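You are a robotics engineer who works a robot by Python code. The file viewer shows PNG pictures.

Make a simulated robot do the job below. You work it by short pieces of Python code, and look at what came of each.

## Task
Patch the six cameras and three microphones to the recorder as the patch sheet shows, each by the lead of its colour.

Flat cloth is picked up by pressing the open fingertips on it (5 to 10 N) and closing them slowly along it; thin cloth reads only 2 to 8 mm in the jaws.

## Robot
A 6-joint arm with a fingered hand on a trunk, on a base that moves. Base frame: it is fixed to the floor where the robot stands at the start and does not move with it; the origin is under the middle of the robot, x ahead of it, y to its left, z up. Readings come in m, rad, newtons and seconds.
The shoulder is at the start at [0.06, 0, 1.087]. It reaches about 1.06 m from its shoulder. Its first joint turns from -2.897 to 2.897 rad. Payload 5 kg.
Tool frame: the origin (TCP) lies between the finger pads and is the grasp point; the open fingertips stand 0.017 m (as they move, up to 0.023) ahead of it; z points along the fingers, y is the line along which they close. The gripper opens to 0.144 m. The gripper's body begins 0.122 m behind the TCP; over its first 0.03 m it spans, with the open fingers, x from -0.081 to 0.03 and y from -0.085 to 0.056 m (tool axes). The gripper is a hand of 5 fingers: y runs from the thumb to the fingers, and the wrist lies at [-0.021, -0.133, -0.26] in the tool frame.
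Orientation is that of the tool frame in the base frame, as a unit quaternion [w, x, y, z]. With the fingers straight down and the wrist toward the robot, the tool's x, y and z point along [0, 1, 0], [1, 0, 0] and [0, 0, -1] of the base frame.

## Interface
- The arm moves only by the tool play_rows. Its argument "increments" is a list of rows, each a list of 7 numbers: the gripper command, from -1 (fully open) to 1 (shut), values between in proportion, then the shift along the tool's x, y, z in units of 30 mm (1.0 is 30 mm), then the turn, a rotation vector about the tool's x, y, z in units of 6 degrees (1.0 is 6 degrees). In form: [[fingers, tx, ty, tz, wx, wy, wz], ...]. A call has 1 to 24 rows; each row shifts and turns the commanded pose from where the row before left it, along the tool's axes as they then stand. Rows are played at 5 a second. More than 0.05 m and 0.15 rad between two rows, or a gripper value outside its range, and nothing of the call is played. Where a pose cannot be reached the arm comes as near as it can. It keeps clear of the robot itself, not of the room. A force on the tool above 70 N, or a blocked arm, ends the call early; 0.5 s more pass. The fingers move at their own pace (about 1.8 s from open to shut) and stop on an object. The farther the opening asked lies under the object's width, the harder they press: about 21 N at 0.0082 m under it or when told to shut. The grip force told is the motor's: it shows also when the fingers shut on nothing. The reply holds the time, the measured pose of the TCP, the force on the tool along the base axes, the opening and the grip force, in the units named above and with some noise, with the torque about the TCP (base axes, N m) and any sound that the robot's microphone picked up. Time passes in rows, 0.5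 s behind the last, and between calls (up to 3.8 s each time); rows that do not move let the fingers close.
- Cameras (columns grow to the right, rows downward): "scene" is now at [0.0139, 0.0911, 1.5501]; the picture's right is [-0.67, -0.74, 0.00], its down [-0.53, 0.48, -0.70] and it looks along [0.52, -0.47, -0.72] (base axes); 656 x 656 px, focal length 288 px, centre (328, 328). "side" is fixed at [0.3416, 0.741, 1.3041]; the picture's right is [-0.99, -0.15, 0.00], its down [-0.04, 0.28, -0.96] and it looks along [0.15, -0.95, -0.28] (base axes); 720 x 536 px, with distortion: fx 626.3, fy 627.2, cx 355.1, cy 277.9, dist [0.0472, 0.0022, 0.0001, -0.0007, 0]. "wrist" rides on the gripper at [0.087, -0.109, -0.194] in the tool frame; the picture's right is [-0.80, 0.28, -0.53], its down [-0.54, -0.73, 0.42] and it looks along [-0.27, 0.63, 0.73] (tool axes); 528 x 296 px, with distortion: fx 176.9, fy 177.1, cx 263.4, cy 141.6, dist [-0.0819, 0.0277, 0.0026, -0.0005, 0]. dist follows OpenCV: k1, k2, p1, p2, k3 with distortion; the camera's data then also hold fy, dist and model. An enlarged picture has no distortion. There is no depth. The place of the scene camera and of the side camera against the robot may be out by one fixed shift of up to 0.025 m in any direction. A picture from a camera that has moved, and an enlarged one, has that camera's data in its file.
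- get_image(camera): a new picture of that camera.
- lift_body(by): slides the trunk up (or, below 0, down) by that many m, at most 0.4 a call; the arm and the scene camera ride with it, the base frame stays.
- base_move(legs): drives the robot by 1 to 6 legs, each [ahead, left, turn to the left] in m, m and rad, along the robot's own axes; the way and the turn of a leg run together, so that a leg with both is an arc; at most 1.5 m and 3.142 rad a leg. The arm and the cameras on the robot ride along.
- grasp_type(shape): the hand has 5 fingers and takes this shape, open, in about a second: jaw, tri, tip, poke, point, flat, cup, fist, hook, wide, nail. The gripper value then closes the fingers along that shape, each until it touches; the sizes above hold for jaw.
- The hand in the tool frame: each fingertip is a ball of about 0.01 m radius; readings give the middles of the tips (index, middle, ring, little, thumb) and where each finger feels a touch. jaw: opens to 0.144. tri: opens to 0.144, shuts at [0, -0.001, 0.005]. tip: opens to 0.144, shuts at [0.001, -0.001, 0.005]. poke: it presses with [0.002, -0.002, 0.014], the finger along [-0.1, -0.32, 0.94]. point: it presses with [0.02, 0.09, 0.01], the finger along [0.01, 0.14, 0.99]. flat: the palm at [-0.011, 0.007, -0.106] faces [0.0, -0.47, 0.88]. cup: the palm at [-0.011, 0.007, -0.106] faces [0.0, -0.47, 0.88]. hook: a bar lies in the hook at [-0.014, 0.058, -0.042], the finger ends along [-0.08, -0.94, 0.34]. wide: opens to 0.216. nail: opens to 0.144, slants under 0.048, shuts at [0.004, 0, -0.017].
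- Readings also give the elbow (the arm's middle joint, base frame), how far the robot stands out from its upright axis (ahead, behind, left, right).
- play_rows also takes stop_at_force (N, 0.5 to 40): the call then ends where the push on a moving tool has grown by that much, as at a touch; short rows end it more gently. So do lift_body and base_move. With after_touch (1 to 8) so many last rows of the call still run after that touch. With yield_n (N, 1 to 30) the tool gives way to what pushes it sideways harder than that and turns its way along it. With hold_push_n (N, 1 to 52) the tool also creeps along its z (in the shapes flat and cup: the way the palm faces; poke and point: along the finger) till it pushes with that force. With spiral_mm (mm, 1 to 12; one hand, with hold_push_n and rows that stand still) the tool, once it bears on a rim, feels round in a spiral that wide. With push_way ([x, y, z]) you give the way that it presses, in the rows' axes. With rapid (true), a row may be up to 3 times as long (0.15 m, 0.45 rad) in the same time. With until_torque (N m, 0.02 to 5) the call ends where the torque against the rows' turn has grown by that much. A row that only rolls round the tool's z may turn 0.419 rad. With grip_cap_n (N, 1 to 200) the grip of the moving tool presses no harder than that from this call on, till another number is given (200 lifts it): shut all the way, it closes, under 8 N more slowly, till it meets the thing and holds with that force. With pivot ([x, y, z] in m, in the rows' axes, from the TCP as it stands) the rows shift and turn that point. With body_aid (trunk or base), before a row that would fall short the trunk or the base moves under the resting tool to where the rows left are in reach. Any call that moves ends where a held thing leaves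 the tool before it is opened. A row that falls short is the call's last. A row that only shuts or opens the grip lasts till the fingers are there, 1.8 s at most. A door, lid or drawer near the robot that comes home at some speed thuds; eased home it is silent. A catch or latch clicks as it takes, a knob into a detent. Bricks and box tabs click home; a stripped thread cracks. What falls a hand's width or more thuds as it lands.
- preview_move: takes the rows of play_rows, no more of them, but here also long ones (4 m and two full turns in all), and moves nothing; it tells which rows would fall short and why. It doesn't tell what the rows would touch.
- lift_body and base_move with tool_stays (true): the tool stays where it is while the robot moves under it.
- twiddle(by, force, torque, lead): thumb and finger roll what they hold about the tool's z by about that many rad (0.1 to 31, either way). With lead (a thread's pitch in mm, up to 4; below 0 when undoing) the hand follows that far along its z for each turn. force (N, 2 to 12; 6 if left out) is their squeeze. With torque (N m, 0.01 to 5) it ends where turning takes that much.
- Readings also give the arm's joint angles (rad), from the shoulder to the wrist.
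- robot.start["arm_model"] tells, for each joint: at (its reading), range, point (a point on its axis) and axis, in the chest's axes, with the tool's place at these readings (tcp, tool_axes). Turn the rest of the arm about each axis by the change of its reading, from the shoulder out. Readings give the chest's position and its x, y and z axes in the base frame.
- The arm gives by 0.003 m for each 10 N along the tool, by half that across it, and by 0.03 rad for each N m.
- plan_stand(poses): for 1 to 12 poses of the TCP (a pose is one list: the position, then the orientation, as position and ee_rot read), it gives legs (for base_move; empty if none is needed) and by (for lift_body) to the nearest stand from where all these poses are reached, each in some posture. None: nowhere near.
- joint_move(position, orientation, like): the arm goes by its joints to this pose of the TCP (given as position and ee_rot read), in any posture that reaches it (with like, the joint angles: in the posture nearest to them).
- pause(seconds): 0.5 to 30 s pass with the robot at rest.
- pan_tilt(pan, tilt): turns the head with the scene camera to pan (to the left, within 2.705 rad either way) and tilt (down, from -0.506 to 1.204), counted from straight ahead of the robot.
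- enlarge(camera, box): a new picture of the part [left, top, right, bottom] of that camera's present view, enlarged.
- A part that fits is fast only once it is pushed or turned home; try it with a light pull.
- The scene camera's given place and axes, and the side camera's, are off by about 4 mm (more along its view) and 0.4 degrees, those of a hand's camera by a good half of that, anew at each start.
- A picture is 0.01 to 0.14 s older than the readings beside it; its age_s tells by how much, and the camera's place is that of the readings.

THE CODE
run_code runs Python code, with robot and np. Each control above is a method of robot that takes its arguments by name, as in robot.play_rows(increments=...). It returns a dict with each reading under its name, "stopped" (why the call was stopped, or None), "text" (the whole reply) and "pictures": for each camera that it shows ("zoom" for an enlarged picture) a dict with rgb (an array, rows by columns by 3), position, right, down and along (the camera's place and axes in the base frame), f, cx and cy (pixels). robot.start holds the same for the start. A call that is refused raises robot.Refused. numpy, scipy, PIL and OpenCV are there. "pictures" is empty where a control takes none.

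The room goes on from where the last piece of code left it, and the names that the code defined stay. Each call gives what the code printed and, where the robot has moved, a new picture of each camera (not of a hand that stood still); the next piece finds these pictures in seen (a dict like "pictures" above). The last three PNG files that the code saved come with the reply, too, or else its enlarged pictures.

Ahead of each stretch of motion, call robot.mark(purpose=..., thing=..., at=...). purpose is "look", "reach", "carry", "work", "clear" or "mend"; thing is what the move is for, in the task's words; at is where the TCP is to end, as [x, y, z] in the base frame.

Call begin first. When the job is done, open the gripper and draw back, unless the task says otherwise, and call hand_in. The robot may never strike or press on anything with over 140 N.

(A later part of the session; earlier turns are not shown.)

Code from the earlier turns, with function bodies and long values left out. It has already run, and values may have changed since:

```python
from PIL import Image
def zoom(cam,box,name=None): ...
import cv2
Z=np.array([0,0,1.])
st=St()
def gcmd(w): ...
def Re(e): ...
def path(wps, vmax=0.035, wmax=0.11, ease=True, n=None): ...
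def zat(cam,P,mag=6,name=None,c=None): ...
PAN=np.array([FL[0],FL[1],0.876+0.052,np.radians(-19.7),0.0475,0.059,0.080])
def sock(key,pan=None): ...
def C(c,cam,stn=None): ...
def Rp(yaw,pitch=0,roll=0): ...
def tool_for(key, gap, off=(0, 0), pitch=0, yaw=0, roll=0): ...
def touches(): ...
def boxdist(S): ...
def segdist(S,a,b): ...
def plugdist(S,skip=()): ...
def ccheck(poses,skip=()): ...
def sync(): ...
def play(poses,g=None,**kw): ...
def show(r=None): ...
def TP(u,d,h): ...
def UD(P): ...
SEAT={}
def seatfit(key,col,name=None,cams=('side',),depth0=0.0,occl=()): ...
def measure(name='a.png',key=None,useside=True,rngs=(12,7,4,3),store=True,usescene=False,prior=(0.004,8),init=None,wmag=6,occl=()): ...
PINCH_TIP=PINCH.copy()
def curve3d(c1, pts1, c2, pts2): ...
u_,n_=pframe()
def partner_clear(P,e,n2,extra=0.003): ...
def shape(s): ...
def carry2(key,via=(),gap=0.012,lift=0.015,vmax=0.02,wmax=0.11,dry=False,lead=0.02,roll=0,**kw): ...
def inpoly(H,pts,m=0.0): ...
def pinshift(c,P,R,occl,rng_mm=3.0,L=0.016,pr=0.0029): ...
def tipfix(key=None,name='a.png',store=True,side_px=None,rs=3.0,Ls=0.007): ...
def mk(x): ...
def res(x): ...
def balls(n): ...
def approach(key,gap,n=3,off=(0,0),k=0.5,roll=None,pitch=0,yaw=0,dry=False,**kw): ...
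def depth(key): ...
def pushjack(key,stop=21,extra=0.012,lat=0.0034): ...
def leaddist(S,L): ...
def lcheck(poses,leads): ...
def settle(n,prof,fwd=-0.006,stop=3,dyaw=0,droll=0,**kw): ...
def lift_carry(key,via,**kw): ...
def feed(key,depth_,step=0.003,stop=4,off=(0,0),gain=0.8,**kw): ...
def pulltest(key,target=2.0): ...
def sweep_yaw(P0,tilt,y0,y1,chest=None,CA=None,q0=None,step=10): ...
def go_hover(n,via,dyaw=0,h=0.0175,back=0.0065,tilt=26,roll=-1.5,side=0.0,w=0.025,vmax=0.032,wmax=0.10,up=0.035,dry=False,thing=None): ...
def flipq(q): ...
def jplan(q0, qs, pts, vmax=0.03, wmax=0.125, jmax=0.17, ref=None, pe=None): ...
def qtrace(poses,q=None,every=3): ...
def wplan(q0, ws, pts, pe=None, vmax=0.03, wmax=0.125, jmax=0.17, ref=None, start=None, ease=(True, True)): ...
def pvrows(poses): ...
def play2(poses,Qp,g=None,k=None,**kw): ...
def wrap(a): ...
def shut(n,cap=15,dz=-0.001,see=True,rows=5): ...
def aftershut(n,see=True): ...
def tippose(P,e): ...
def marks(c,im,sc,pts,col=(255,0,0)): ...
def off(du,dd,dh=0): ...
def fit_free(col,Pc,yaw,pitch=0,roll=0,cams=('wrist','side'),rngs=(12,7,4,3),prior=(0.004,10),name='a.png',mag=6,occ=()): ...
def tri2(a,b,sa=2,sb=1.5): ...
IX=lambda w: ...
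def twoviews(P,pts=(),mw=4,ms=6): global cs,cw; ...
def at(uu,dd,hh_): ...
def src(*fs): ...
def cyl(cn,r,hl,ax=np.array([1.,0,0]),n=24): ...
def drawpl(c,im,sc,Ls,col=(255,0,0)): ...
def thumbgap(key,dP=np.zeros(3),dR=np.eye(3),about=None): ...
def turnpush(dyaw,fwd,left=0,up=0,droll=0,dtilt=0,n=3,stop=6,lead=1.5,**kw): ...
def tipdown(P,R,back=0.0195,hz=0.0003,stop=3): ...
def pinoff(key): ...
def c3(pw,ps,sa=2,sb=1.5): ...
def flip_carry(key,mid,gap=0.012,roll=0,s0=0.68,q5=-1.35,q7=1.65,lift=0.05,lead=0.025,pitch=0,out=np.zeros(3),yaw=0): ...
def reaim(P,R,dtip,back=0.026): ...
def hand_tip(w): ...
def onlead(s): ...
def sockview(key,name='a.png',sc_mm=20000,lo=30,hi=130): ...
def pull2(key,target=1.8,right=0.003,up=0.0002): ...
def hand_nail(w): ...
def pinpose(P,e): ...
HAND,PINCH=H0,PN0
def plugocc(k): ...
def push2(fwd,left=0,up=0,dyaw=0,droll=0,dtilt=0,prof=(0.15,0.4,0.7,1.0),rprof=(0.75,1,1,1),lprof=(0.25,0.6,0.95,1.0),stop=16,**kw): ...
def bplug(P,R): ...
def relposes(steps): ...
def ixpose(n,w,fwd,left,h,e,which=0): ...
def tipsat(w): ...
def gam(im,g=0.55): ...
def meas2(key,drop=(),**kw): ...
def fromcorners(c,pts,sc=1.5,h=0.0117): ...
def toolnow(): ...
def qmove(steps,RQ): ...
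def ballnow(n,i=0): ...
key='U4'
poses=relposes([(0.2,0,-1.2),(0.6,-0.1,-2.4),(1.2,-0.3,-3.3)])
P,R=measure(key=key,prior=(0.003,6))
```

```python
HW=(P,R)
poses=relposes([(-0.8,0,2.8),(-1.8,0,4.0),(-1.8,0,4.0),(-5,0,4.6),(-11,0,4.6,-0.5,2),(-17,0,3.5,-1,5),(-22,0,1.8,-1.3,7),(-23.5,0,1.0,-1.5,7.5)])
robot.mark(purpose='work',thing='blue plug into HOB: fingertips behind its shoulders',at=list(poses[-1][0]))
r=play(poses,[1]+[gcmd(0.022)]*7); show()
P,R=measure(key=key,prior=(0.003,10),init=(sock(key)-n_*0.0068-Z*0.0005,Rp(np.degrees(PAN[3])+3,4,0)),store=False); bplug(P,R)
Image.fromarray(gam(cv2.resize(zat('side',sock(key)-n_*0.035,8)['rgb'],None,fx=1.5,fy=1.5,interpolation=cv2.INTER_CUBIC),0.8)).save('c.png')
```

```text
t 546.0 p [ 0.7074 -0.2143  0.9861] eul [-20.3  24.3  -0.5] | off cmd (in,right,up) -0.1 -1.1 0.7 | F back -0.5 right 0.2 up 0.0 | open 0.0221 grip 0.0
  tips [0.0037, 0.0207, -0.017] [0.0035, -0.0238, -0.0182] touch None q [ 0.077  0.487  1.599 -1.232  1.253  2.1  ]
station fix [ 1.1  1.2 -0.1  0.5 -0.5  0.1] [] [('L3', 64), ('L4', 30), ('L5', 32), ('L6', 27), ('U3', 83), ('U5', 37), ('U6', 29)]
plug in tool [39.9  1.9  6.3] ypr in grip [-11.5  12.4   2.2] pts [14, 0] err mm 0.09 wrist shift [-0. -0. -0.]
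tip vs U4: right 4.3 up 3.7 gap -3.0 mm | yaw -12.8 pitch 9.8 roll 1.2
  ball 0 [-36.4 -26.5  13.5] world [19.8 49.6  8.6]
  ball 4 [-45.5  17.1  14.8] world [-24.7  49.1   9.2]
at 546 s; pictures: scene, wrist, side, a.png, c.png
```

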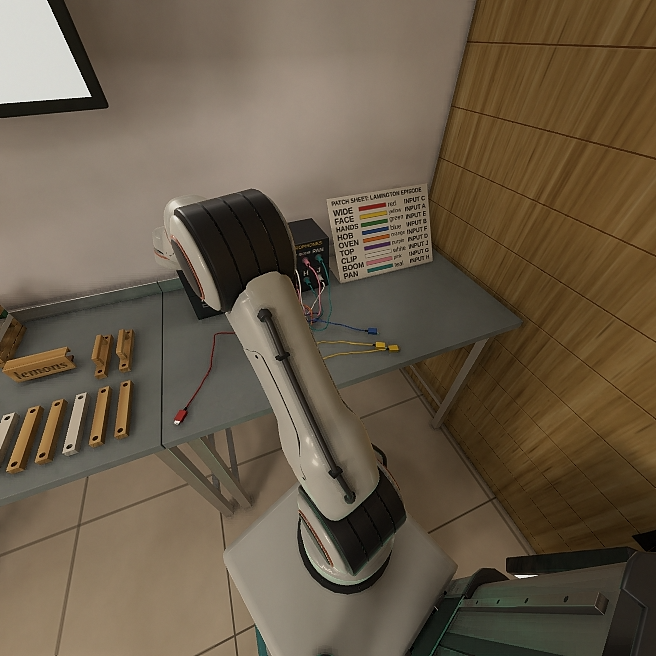

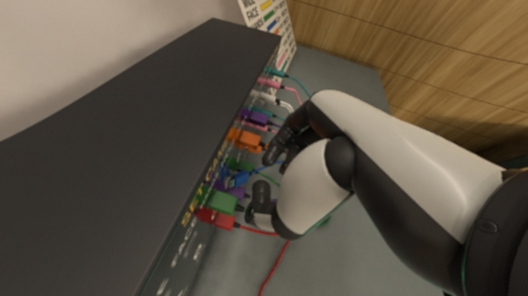

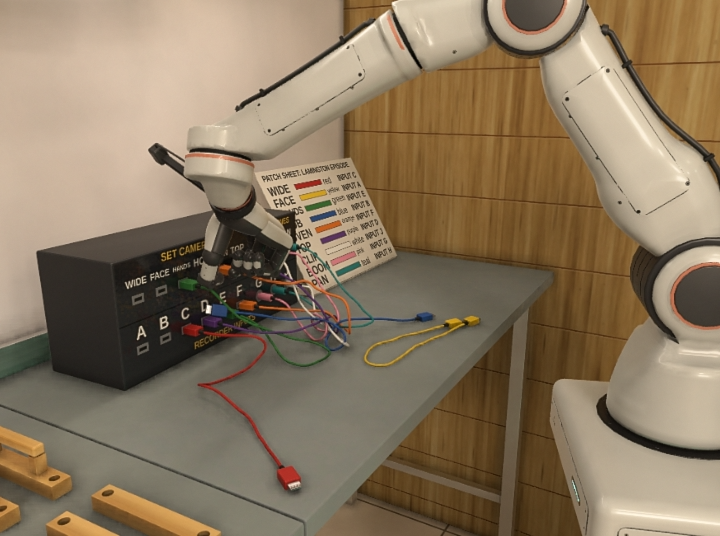

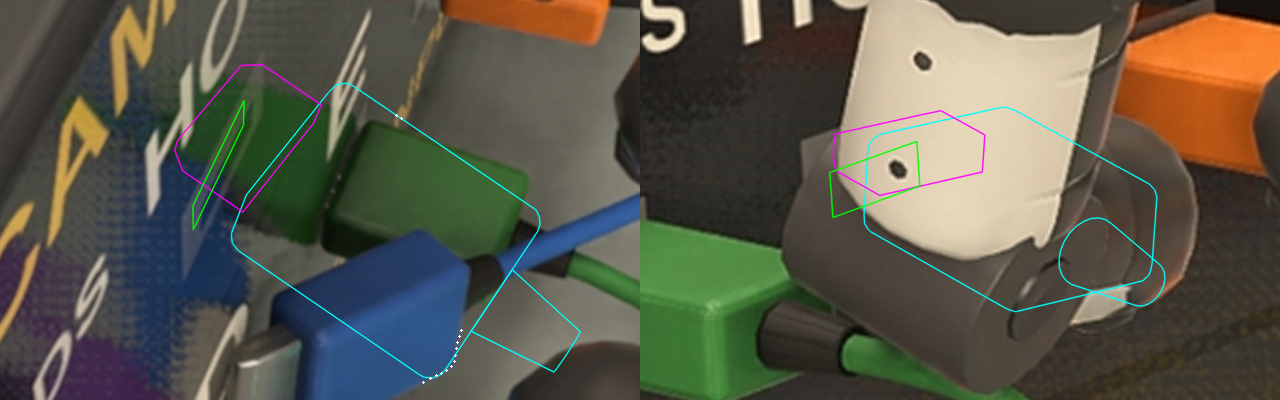

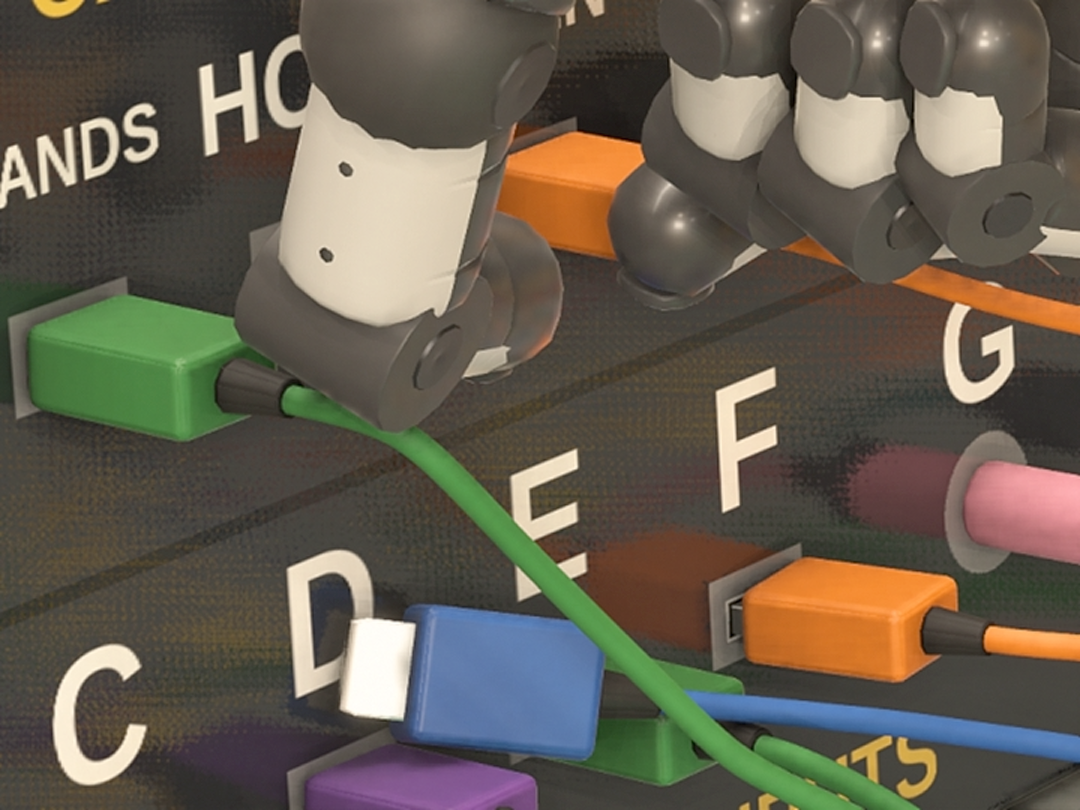

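```python
cs=C(zat('side',TP(0.28,0.11,0.05),4.2),'side')
Image.fromarray(gam(cv2.resize(cs['rgb'],None,fx=1.8,fy=1.8,interpolation=cv2.INTER_CUBIC),0.8)).save('a.png')
cw=C(zoom('wrist',[200,140,300,230]),'wrist')
Image.fromarray(gam(cv2.resize(cw['rgb'],None,fx=2,fy=2,interpolation=cv2.INTER_CUBIC),0.7)).save('b.png')
Image.fromarray(gam(cv2.resize(zat('scene',TP(0.38,0.18,0.03),6)['rgb'],None,fx=1.5,fy=1.5,interpolation=cv2.INTER_CUBIC),0.8)).save('c.png')
```

```text
at 546 s; pictures: a.png, b.png, c.png
```

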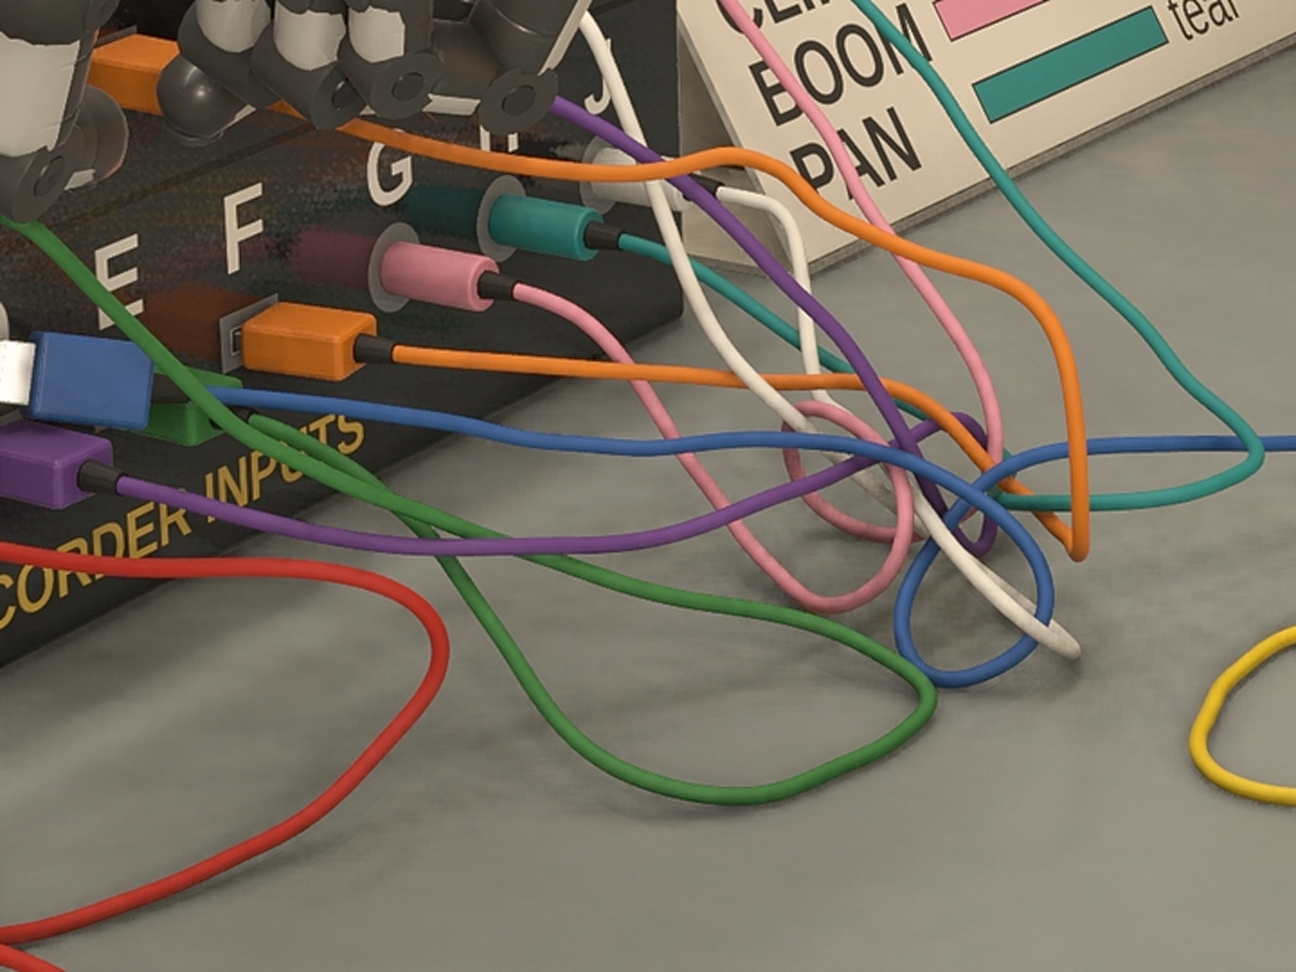

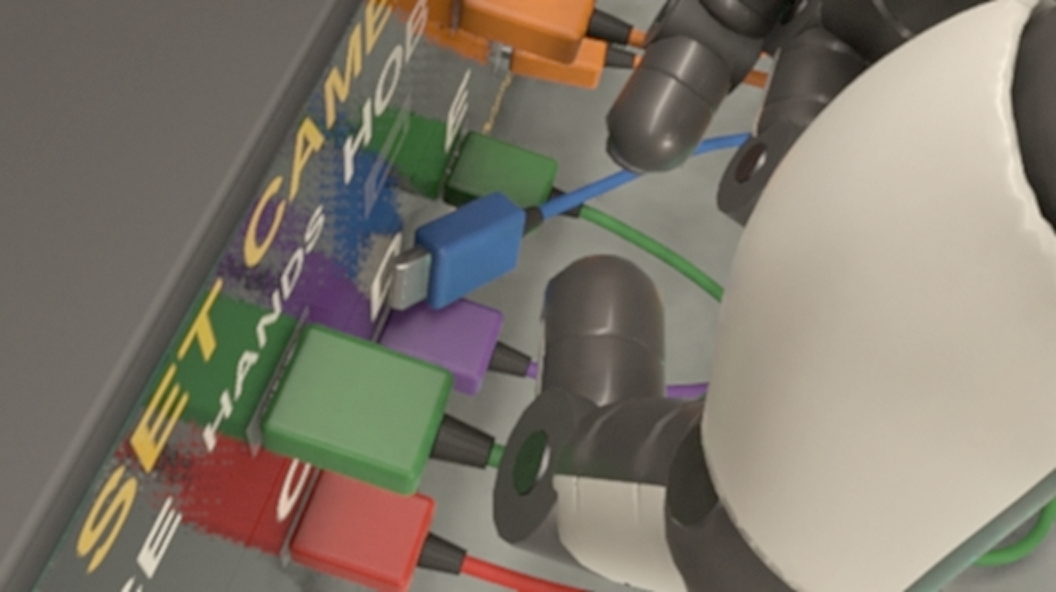

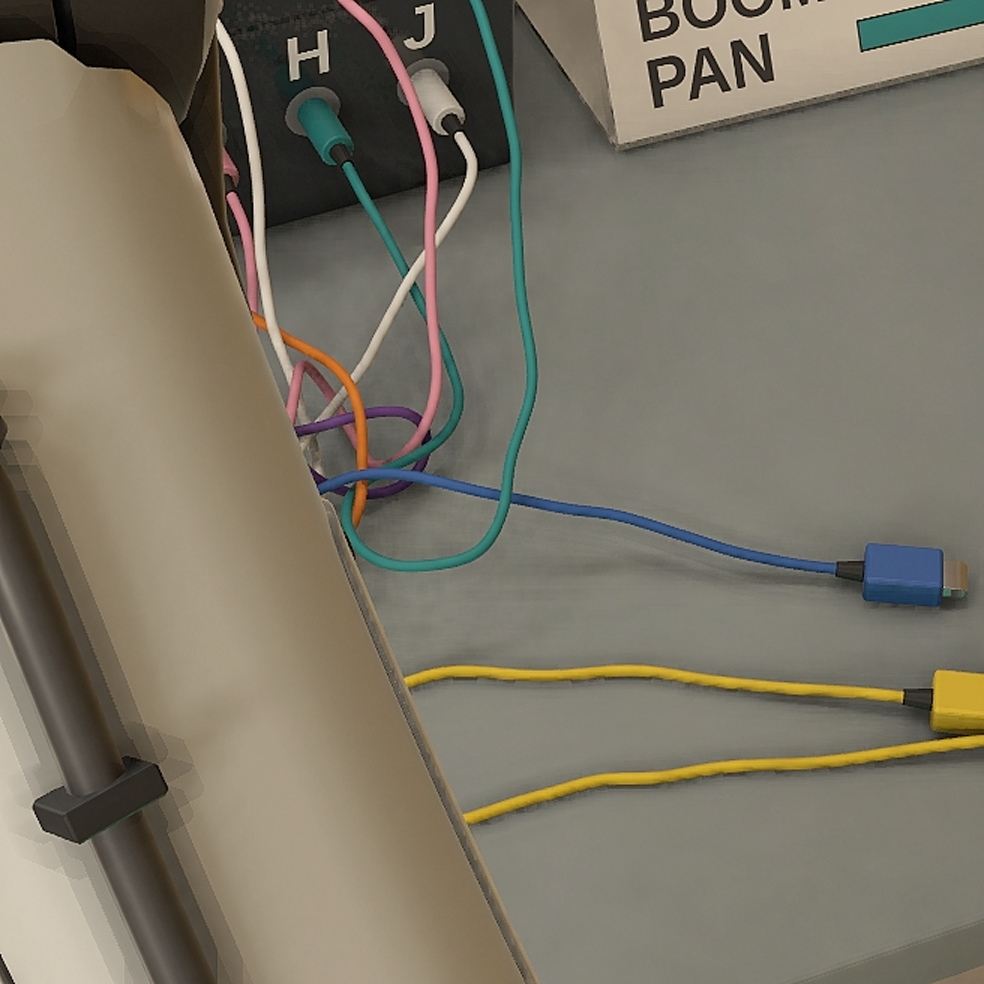

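```python
sync()
print('blue'); BL=c3([(542,211),(590,192),(635,174),(695,149),(748,139)],[(170,388),(215,393),(300,402),(400,414),(500,434),(600,446),(700,443),(800,440),(880,452)],2,1.8)
print('green E'); GE=c3([(582,213),(630,238),(680,268),(720,295)],[(255,420),(320,455),(380,497),(440,555),(490,630),(540,710)],2,1.8)
X=tri2((470,250),(90,378),2,1.8); print(UD(X))
Pc,R=fit_free('blue',X,35,0,-90,name='c.png',rngs=(14,8,4,3),prior=(0.006,20))
```

```text
blue
[0.225 0.03  0.062] 0.1
[0.238 0.04  0.058] 0.1
[0.25  0.051 0.054] 0.2
[0.27  0.066 0.046] 0.2
[0.283 0.082 0.041] 0.1
green E
[0.233 0.04  0.053] 0.0
[0.233 0.055 0.049] 0.1
[0.232 0.071 0.042] 0.1
[0.234 0.085 0.032] 0.0
[0.2028 0.0158 0.0701]
blue centre [0.2038 0.0127 0.0686] ypr [ 36.2  15.5 -75.1] [77, 72] 0.06
at 546 s; pictures: scene, wrist, side, c.png
```

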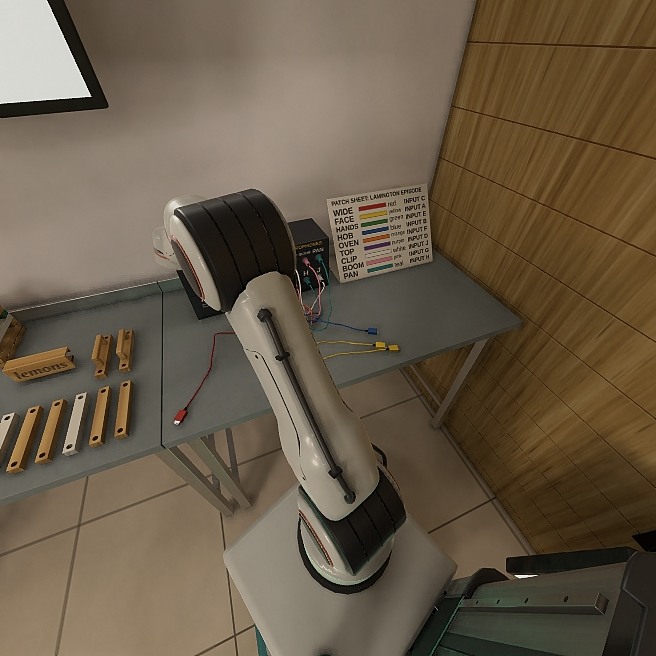

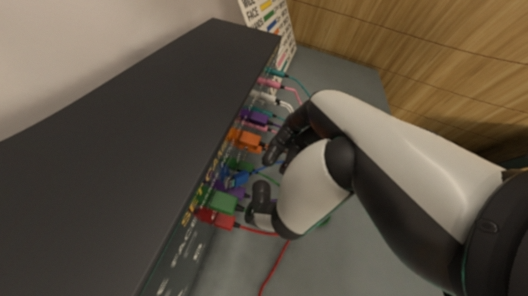

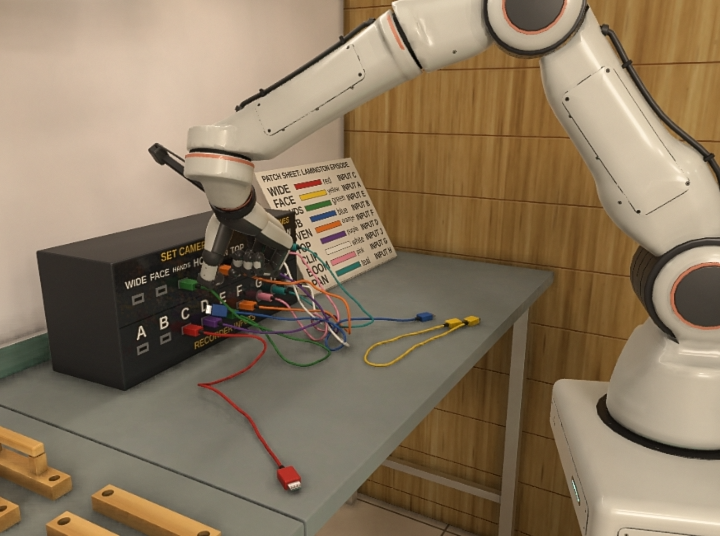

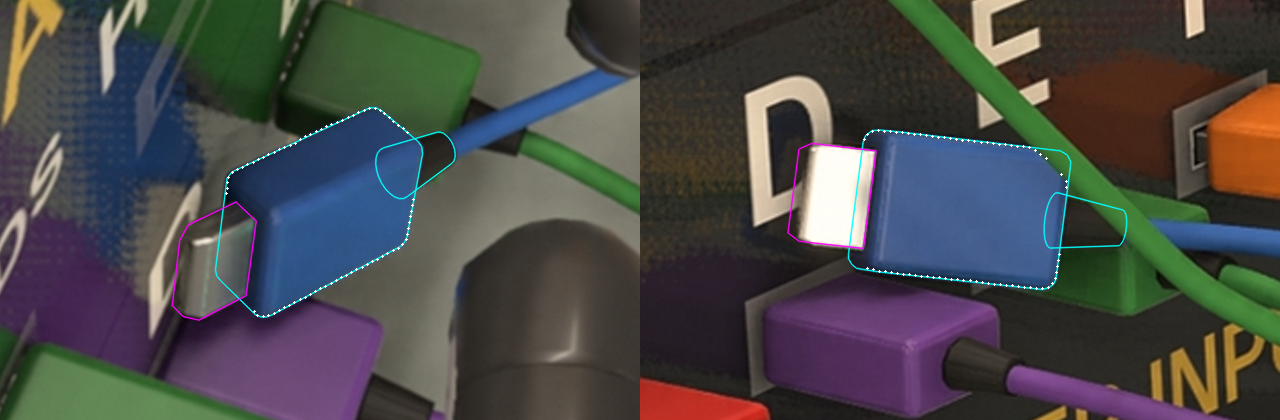

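```python
QP,QR=Pc.copy(),R.copy()
def boxd(S,Pc,R,half=(0.014,0.010,0.006)):
    e_=np.abs((S[:,:3]-Pc)@R)-(np.array(half)-0.0015); return np.linalg.norm(np.maximum(e_,0),axis=1)+np.minimum(e_.max(1),0)-0.0015-S[:,3]
colF,PF,RF=SEAT['L6']; FB=PF-RF@[0.038,0,0]; print(UD(FB))
OF=[PF-RF@[0.028,0,0],FB,TP(0.305,0.075,0.056),TP(0.335,0.11,0.053)]
GEl=[sock('L5')-n_*0.028]+list(GE)+[TP(0.225,0.12,0.012)]
PD=[sock('L4')-n_*0.038,TP(0.19,0.066,0.048),TP(0.23,0.105,0.045),TP(0.29,0.125,0.047),TP(0.33,0.125,0.048)]
OU=[TP(*x) for x in [(0.232,0.038,0.135),(0.24,0.08,0.125),(0.258,0.12,0.12),(0.28,0.15,0.122),(0.30,0.18,0.10),(0.32,0.205,0.085)]]
PU=[TP(*x) for x in [(0.28,0.038,0.135),(0.29,0.08,0.115),(0.305,0.115,0.085),(0.325,0.14,0.05)]]
def rigid(S):
    d=np.minimum(plugdist(S,skip=('L6',)),boxdist(S)); d=np.minimum(d,boxd(S,PF-RF@[0.014,0,0],RF)); d=np.minimum(d,segdist(S,PF,FB)-0.0035); return d
res=[]
Ls=np.array(BL); 
for si,S0 in enumerate([Ls[1]*0.5+Ls[2]*0.5,Ls[2],Ls[2]*0.5+Ls[3]*0.5,Ls[3]]):
  for yw in (-10,0,10,20):
    for tl in (28,36,44):
      for ro in (-10,0,10):
        e=[yw,tl,ro]; Rr=Re(e); P=S0-Rr@PINCH_TIP; H=hand_tip(0.014); S=np.c_[P+H[:,:3]@Rr.T,H[:,3]]
        res.append((si,yw,tl,ro,rigid(S).min(),boxd(S,QP,QR).min(),leaddist(S,OF).min(),leaddist(S,GEl).min(),leaddist(S,PD).min(),leaddist(S,PU).min(),leaddist(S,OU).min()))
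res=np.array(res); sc=np.min(res[:,4:9]+[0,0,0.003,0.003,0.006],1)+0.15*np.minimum(res[:,9],0)+0.0001*res[:,1]
for i in np.argsort(-sc)[:16]: print(res[i,:4],(res[i,4:]*1000).round(1))
print(PINCH_TIP)
```

```text
[0.2862 0.0397 0.0551]
[  2.  10.  36. -10.] [  0.9  41.7  -3.2  -1.6   6.9  -9.2 -20.9]
[  2.  10.  28. -10.] [  0.2  43.1  -2.7  -1.5  11.5 -12.4 -15.7]
[  2.   0.  28. -10.] [  3.7  40.4  -1.5  -2.9  11.5 -10.1 -10.3]
[  2.  20.  28. -10.] [-2.7 46.2 -3.3 -0.5 12.2 -6.8 -3.9]
[ 0.  0. 36.  0.] [  0.7  18.7   2.1  -4.7   7.8  -0.3 -18.4]
[ 0.  0. 44.  0.] [ -0.   18.    0.9  -4.8  -5.1   0.6 -24.2]
[  2.   0.  36. -10.] [  4.3  39.1  -1.7  -3.    9.5 -12.1 -15.6]
[  2.  20.  36. -10.] [-2.5 44.9 -4.  -1.5  3.5 -9.7 -9.1]
[  2.   0.  44. -10.] [  4.5  37.9  -3.5  -3.1   5.7 -10.6 -21.7]
[  2.  10.  44. -10.] [  1.6  40.5  -4.6  -2.4  -1.7 -10.3 -24.7]
[ 0. 10. 44.  0.] [ -1.5  21.5  -0.9  -5.2  -3.3  -7.  -22.1]
[ 1. 20. 28.  0.] [-2.5 34.8 -0.9 -5.8 18.5 -9.2 -9.9]
[ 0.  0. 28.  0.] [  0.6  19.6   3.1  -4.7  19.5  -4.1 -17. ]
[ 3. 20. 36. 10.] [ 0.  60.2 -7.3  9.5  4.9 -0.   0.8]
[ 0. 10. 36.  0.] [ -0.8  22.2   1.4  -5.1   8.9  -9.2 -12. ]
[ 3. 20. 44. 10.] [ 0.5 60.  -6.9  9.4 -2.3 -4.2 -0. ]
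[ 0.0005 -0.0007  0.0045]
at 546 s; pictures: none, as the robot has not moved
```

```python
wps=[pinpose(TP(0.182,0.075,0.158),[-19,26,-0.5]),pinpose(TP(0.165,0.18,0.16),[-5,34,-3])]
poses=path(wps,vmax=0.03,wmax=0.1); ccheck(poses)
robot.mark(purpose='mend',thing='fallen blue plug: get clear for a fingertip pinch on its lead',at=list(poses[-1][0]))
r=play(poses); shape('tip'); show()
cs=C(zat('side',TP(0.28,0.11,0.07),3.6),'side'); Image.fromarray(gam(cv2.resize(cs['rgb'],None,fx=1.8,fy=1.8,interpolation=cv2.INTER_CUBIC),0.8)).save('b.png')
cw=C(zat('wrist',TP(0.27,0.09,0.08),3),'wrist'); Image.fromarray(gam(cv2.resize(cw['rgb'],None,fx=2.4,fy=2.4,interpolation=cv2.INTER_CUBIC),0.8)).save('a.png')
ims=[seatfit('U5','orange'),seatfit('U3','green'),seatfit('L4','purple')]; Image.fromarray(np.concatenate(ims,1)).save('c.png')
```

```text
rows 7, box 48 mm (row 0, ball 0), plugs 16 mm (row 0, ball 2), table 139, joint step 0.14, ik err 0.0000, q [-0.01  0.03  0.    2.25 -1.48  0.95  2.52]
t 548.8 p [ 0.5915 -0.1553  1.0026] eul [-5.5 34.4 -2.7] | off cmd (in,right,up) -1.4 0.7 -1.4 | F back 0.5 right -0.2 up -0.1 | open 0.1319 grip 0.0
  tips [-0.0002, 0.0795, 0.0039] [0.0013, -0.0792, 0.0038] touch None q [-0.016  0.03   2.251 -1.477  0.949  2.534]
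U5 orange gap to panel 0.5 mm, right 0.0 up 0.2, yaw 0.0 pitch 1.7 roll -0.7 [90]
U3 green gap to panel 0.8 mm, right 0.0 up 0.1, yaw -0.3 pitch 2.0 roll 0.1 [97]
L4 purple gap to panel 0.4 mm, right 0.0 up 0.0, yaw 0.1 pitch 1.2 roll 1.9 [89]
at 551 s; pictures: scene, wrist, side, b.png, a.png, c.png
```

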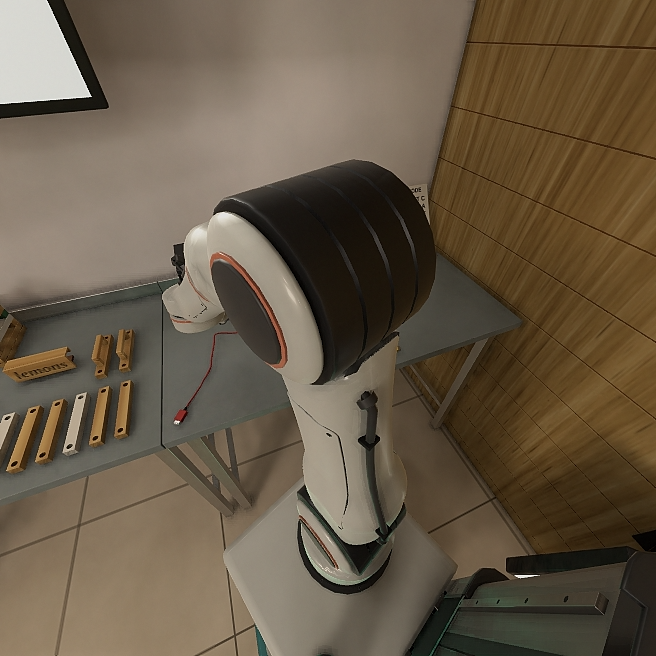

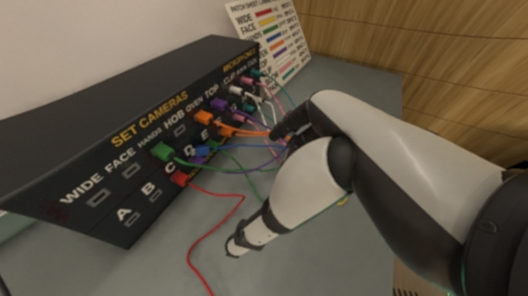

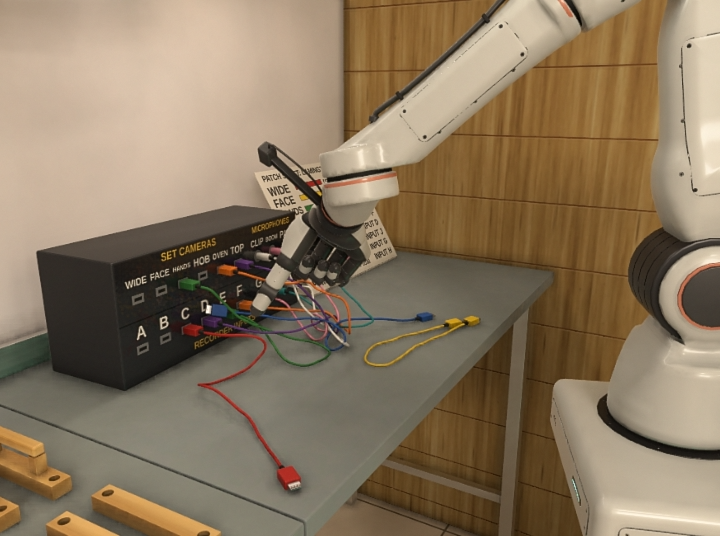

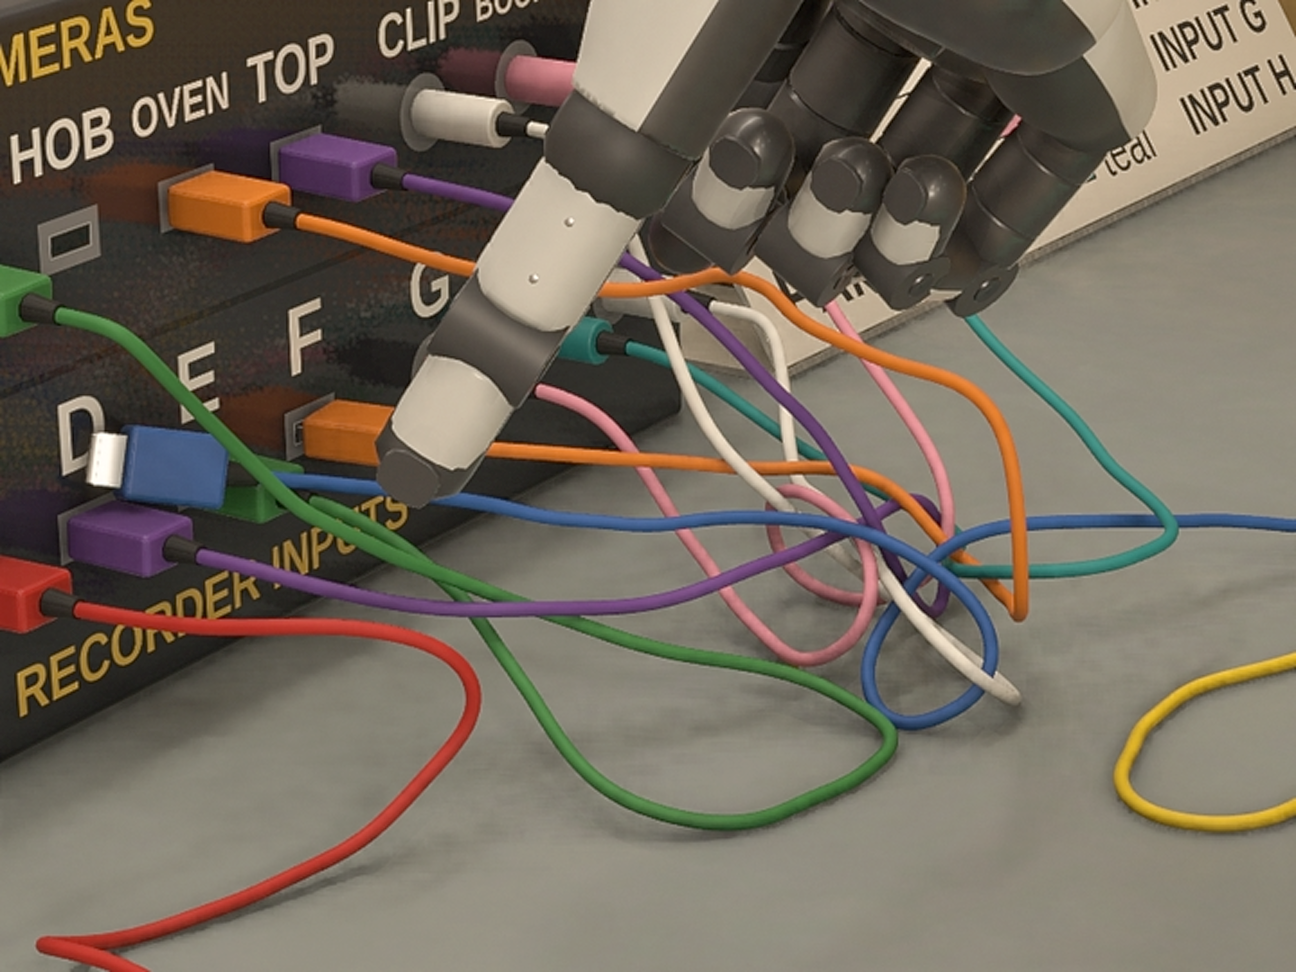

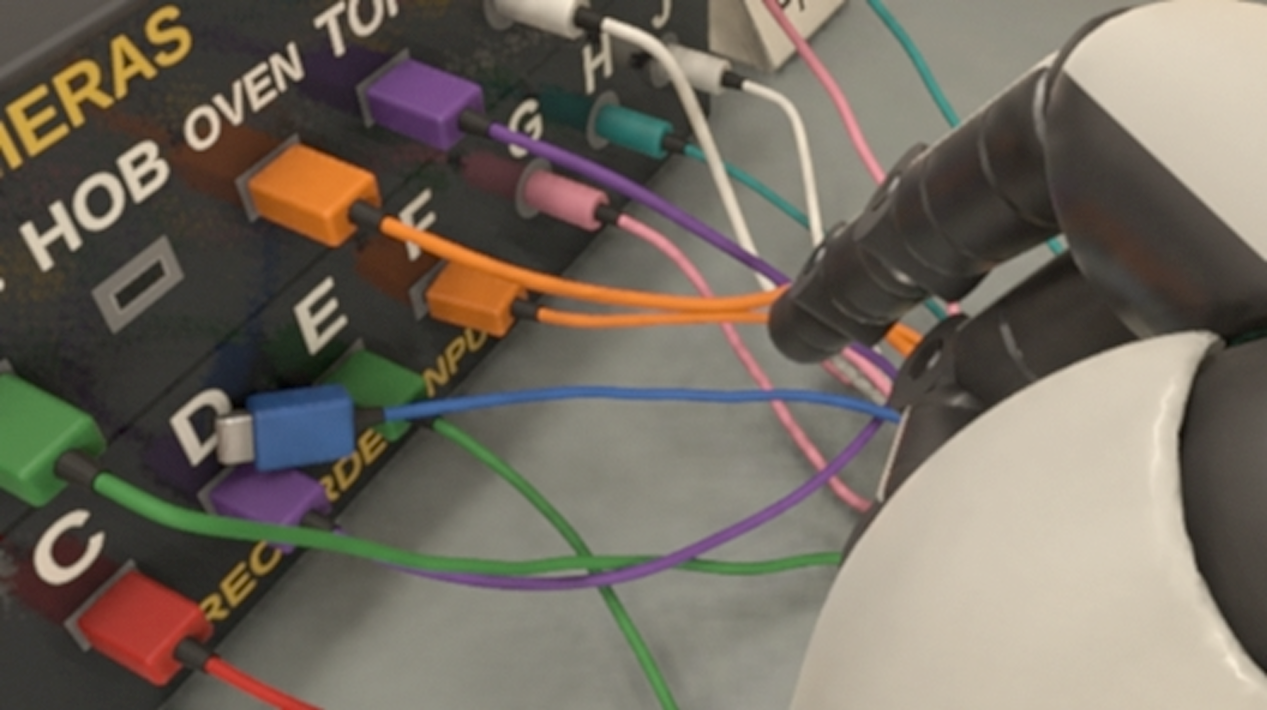

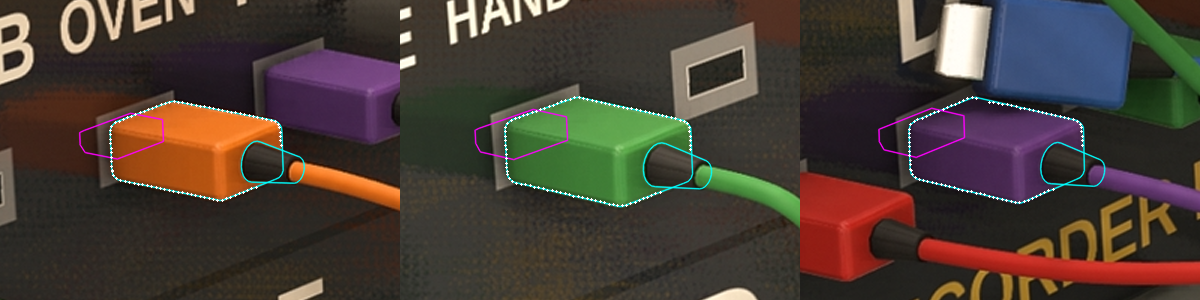

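```python
print('blue'); BL=c3([(390,413),(450,403),(510,396),(570,392),(640,393),(710,397),(780,397),(850,402),(895,415)],[(240,474),(285,480),(380,488),(450,500),(520,512),(600,522),(680,523),(750,517),(830,522),(900,545),(960,590)],2.4,1.8)
print('orange F'); o=c3([(540,317),(600,321),(680,317),(760,315)],[(400,440),(490,448),(600,457),(720,466),(820,468),(870,475),(920,510)],2.4,1.8)
print('orange U5'); ou=c3([(385,222),(450,255),(530,281),(620,297),(700,303),(770,296)],[(297,218),(380,244),(470,268),(540,282),(600,290),(660,288),(720,274),(770,293),(820,330)],2.4,1.8)
print('purple U6'); pu=c3([(492,131),(560,160),(640,198),(720,240),(785,280)],[(405,182),(500,201),(570,228),(630,262),(700,312),(770,385),(820,440),(870,520)],2.4,1.8)
print('purple D'); pd=c3([(400,570),(480,580),(560,585),(640,572),(720,540),(800,495),(870,432)],[(197,552),(280,578),(380,601),(480,609),(580,608),(660,598),(740,572),(830,540),(900,505)],2.4,1.8)
print('green U3'); gu=c3([(97,482),(170,517),(260,535),(350,548),(440,565),(530,567),(620,562),(720,567),(830,558)],[(55,314),(110,330),(170,390),(240,462),(320,525),(420,572),(520,604),(640,645),(760,668),(850,705)],2.4,1.8)
print('pink G'); pg=c3([(620,218),(680,260),(720,320),(770,390),(820,460),(865,505)],[(540,390),(600,420),(650,480),(700,560),(750,630),(810,662)],2.4,1.8)
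```

```text
blue
[0.225 0.026 0.061] 0.0
[0.24  0.036 0.056] 0.3
[0.255 0.048 0.052] 0.1
[0.269 0.061 0.046] 0.3
[0.284 0.078 0.04 ] 0.3
[0.295 0.099 0.038] 0.3
[0.306 0.12  0.039] 0.0
[0.313 0.141 0.04 ] 0.2
[0.316 0.157 0.04 ] 0.1
orange F
[0.287 0.038 0.054] 0.1
[0.296 0.056 0.053] 0.2
[0.315 0.076 0.048] 0.1
[0.332 0.098 0.044] 0.3
orange U5
[0.235 0.035 0.133] 0.2
[0.235 0.056 0.131] 0.2
[0.24  0.077 0.126] 0.0
[0.251 0.097 0.121] 0.1
[0.262 0.115 0.117] 0.0
[0.273 0.131 0.118] 0.1
purple U6
[0.282 0.035 0.132] 0.2
[0.281 0.06  0.132] 0.3
[0.281 0.085 0.128] 0.1
[0.287 0.108 0.118] 0.1
[0.294 0.125 0.104] 0.0
purple D
[0.186 0.06  0.052] 0.0
[0.197 0.078 0.046] 0.2
[0.208 0.098 0.043] 0.3
[0.224 0.115 0.039] 0.0
[0.248 0.129 0.036] 0.1
[0.274 0.143 0.036] 0.3
[0.309 0.151 0.036] 0.1
green U3
[0.137 0.036 0.133] 0.3
[0.139 0.053 0.129] 0.2
[0.152 0.06  0.111] 0.2
[0.169 0.066 0.089] 0.1
[0.185 0.078 0.069] 0.4
[0.203 0.092 0.054] 0.2
[0.224 0.108 0.04 ] 0.3
[0.245 0.13  0.026] 0.1
[0.273 0.155 0.013] 0.4
pink G
[0.345 0.034 0.053] 0.8
[0.342 0.06  0.046] 0.0
[0.33  0.083 0.036] 0.1
[0.33  0.104 0.01 ] 0.0
[0.316 0.132 0.001] 0.0
[0.303 0.154 0.004] 1.8
at 551 s; pictures: none, as the robot has not moved
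```

```python
OF=[PF-RF@[0.028,0,0]]+list(o); PD=list(pd); PU=list(pu)+[TP(0.32,0.15,0.05)]; OU=list(ou)+[TP(0.285,0.15,0.122),TP(0.30,0.18,0.10)]; GU=list(gu); Ls=np.array(BL)
res=[]
for t in (2.0,2.5,3.0,3.5,4.0):
  i=int(t); S0=Ls[i]*(1-(t-i))+Ls[i+1]*(t-i)
  for yw in (0,8,16):
    for tl in (30,36):
      for ro in (-8,0,8):
        e=[yw,tl,ro]; Rr=Re(e); P=S0-Rr@PINCH_TIP; H=hand_tip(0.012); S=np.c_[P+H[:,:3]@Rr.T,H[:,3]]
        res.append((t,yw,tl,ro,rigid(S).min(),leaddist(S,OF).min(),leaddist(S,GEl).min(),leaddist(S,PD).min(),leaddist(S,GU).min(),leaddist(S,PU).min(),leaddist(S,OU).min()))
res=np.array(res); sc=np.min(res[:,4:9]+[-0.002,0.002,0.002,0.004,0.004],1)
for i in np.argsort(-sc)[:14]: print(res[i,:4],(res[i,4:]*1000).round(1))
```

```text
[ 2.5  0.  36.  -8. ] [  0.1  -3.3  -0.4  15.6  17.8 -10.  -16.8]
[ 2.5  0.  30.  -8. ] [ -0.6  -3.1  -0.3  23.9  19.  -13.6 -14.6]
[ 4.  0. 36. -8.] [ 26.2  -6.3  17.6  13.6  19.1  -9.3 -15.5]
[ 2.5  0.  36.   0. ] [ -2.3  -5.8  -1.4  16.4  22.1  -9.  -18.5]
[ 4.  0. 30. -8.] [ 26.   -6.6  18.   18.7  20.   -7.2 -13.5]
[ 2. 16. 30. -8.] [-2.6 -0.4 -5.5 25.5 20.3 -4.3 -8.3]
[ 3.5  0.  36.  -8. ] [ 15.4  -6.7  11.8  11.1  18.2  -7.  -19.8]
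[ 2.  8. 30. -8.] [ -2.5   0.   -6.9  23.7  19.   -7.1 -23. ]
[ 2.5  8.  36.  -8. ] [ -2.9  -4.5   0.6  19.9  18.7  -7.6 -18.1]
[ 3.5  0.  30.  -8. ] [ 15.2  -7.   12.   19.8  19.3  -6.4 -16.6]
[ 2.5  0.  30.   0. ] [ -3.   -5.8  -1.4  25.8  23.6  -9.3 -17.4]
[ 2.  8. 36. -8.] [ -2.9  -0.3  -7.   22.9  18.   -8.7 -18.4]
[ 3.  0. 36. -8.] [  5.6  -7.1   5.4  11.7  18.4 -13.7 -21.3]
[ 3.  0. 30. -8.] [  5.5  -7.3   5.3  21.6  19.6 -11.4 -17.7]
at 551 s; pictures: none, as the robot has not moved
```

```python
S0=Ls[3]*0.5+Ls[4]*0.5; e=[8,33,-8]; Rr=Re(e); lat=np.array([Rr[0,1],Rr[1,1],0]); lat/=np.linalg.norm(lat)
Hv=S0-lat*0.003+Z*0.022; print(UD(st.cp+st.cR@PINCH),UD(Hv))
pa=path([tippose(TP(0.172,0.165,0.115),[0,34,-5])],n=11)
p0,R0=st.cp.copy(),st.cR.copy(); st.cp,st.cR=pa[-1]
try: pb=path([tippose(TP(0.205,0.135,0.09),[4,33,-7]),tippose(TP(0.25,0.092,0.073),e),tippose(Hv,e)],vmax=0.012,wmax=0.08)
finally: st.cp,st.cR=p0,R0
poses=pa+pb; print(len(poses)); ccheck(poses)
robot.mark(purpose='mend',thing='blue lead, just behind the fallen plug',at=list(poses[-1][0]))
r=play(pa,gcmd(0.016)); show()
if st.r['opening']<0.05:
    r=play(pb,gcmd(0.016)); show()
twoviews(S0,[],3,5)
```

```text
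[0.1635 0.1701 0.1408] [0.2739 0.0708 0.065 ]
26
rows 26, box 52 mm (row 25, ball 44), plugs 16 mm (row 25, ball 44), table 47, joint step 0.04, ik err 0.0001, q [ 0.33  0.34  0.    2.11 -2.    0.57  2.87]
t 553.8 p [ 0.5951 -0.1637  0.9775] eul [-0.9 34.5 -4.5] | off cmd (in,right,up) -0.4 -1.2 -0.7 | F back 0.1 right 0.0 up 0.1 | open 0.0143 grip 0.0
  tips [0.0026, 0.0141, 0.0058] [0.0001, -0.0156, 0.0037] touch None q [ 0.019  0.07   2.299 -1.613  0.859  2.663]
t 557.3 p [ 0.6516 -0.2921  0.927 ] eul [ 7.4 33.4 -7.9] | off cmd (in,right,up) 0.4 -0.2 -1.2 | F back 0.6 right -3.0 up 1.5 | open 0.0168 grip 0.0
  tips [0.0016, 0.0174, 0.0047] [0.0009, -0.0193, 0.004] touch None q [ 0.335  0.339  2.114 -2.011  0.574  2.89 ]
at 557 s; pictures: scene, wrist, side, a.png, b.png
```

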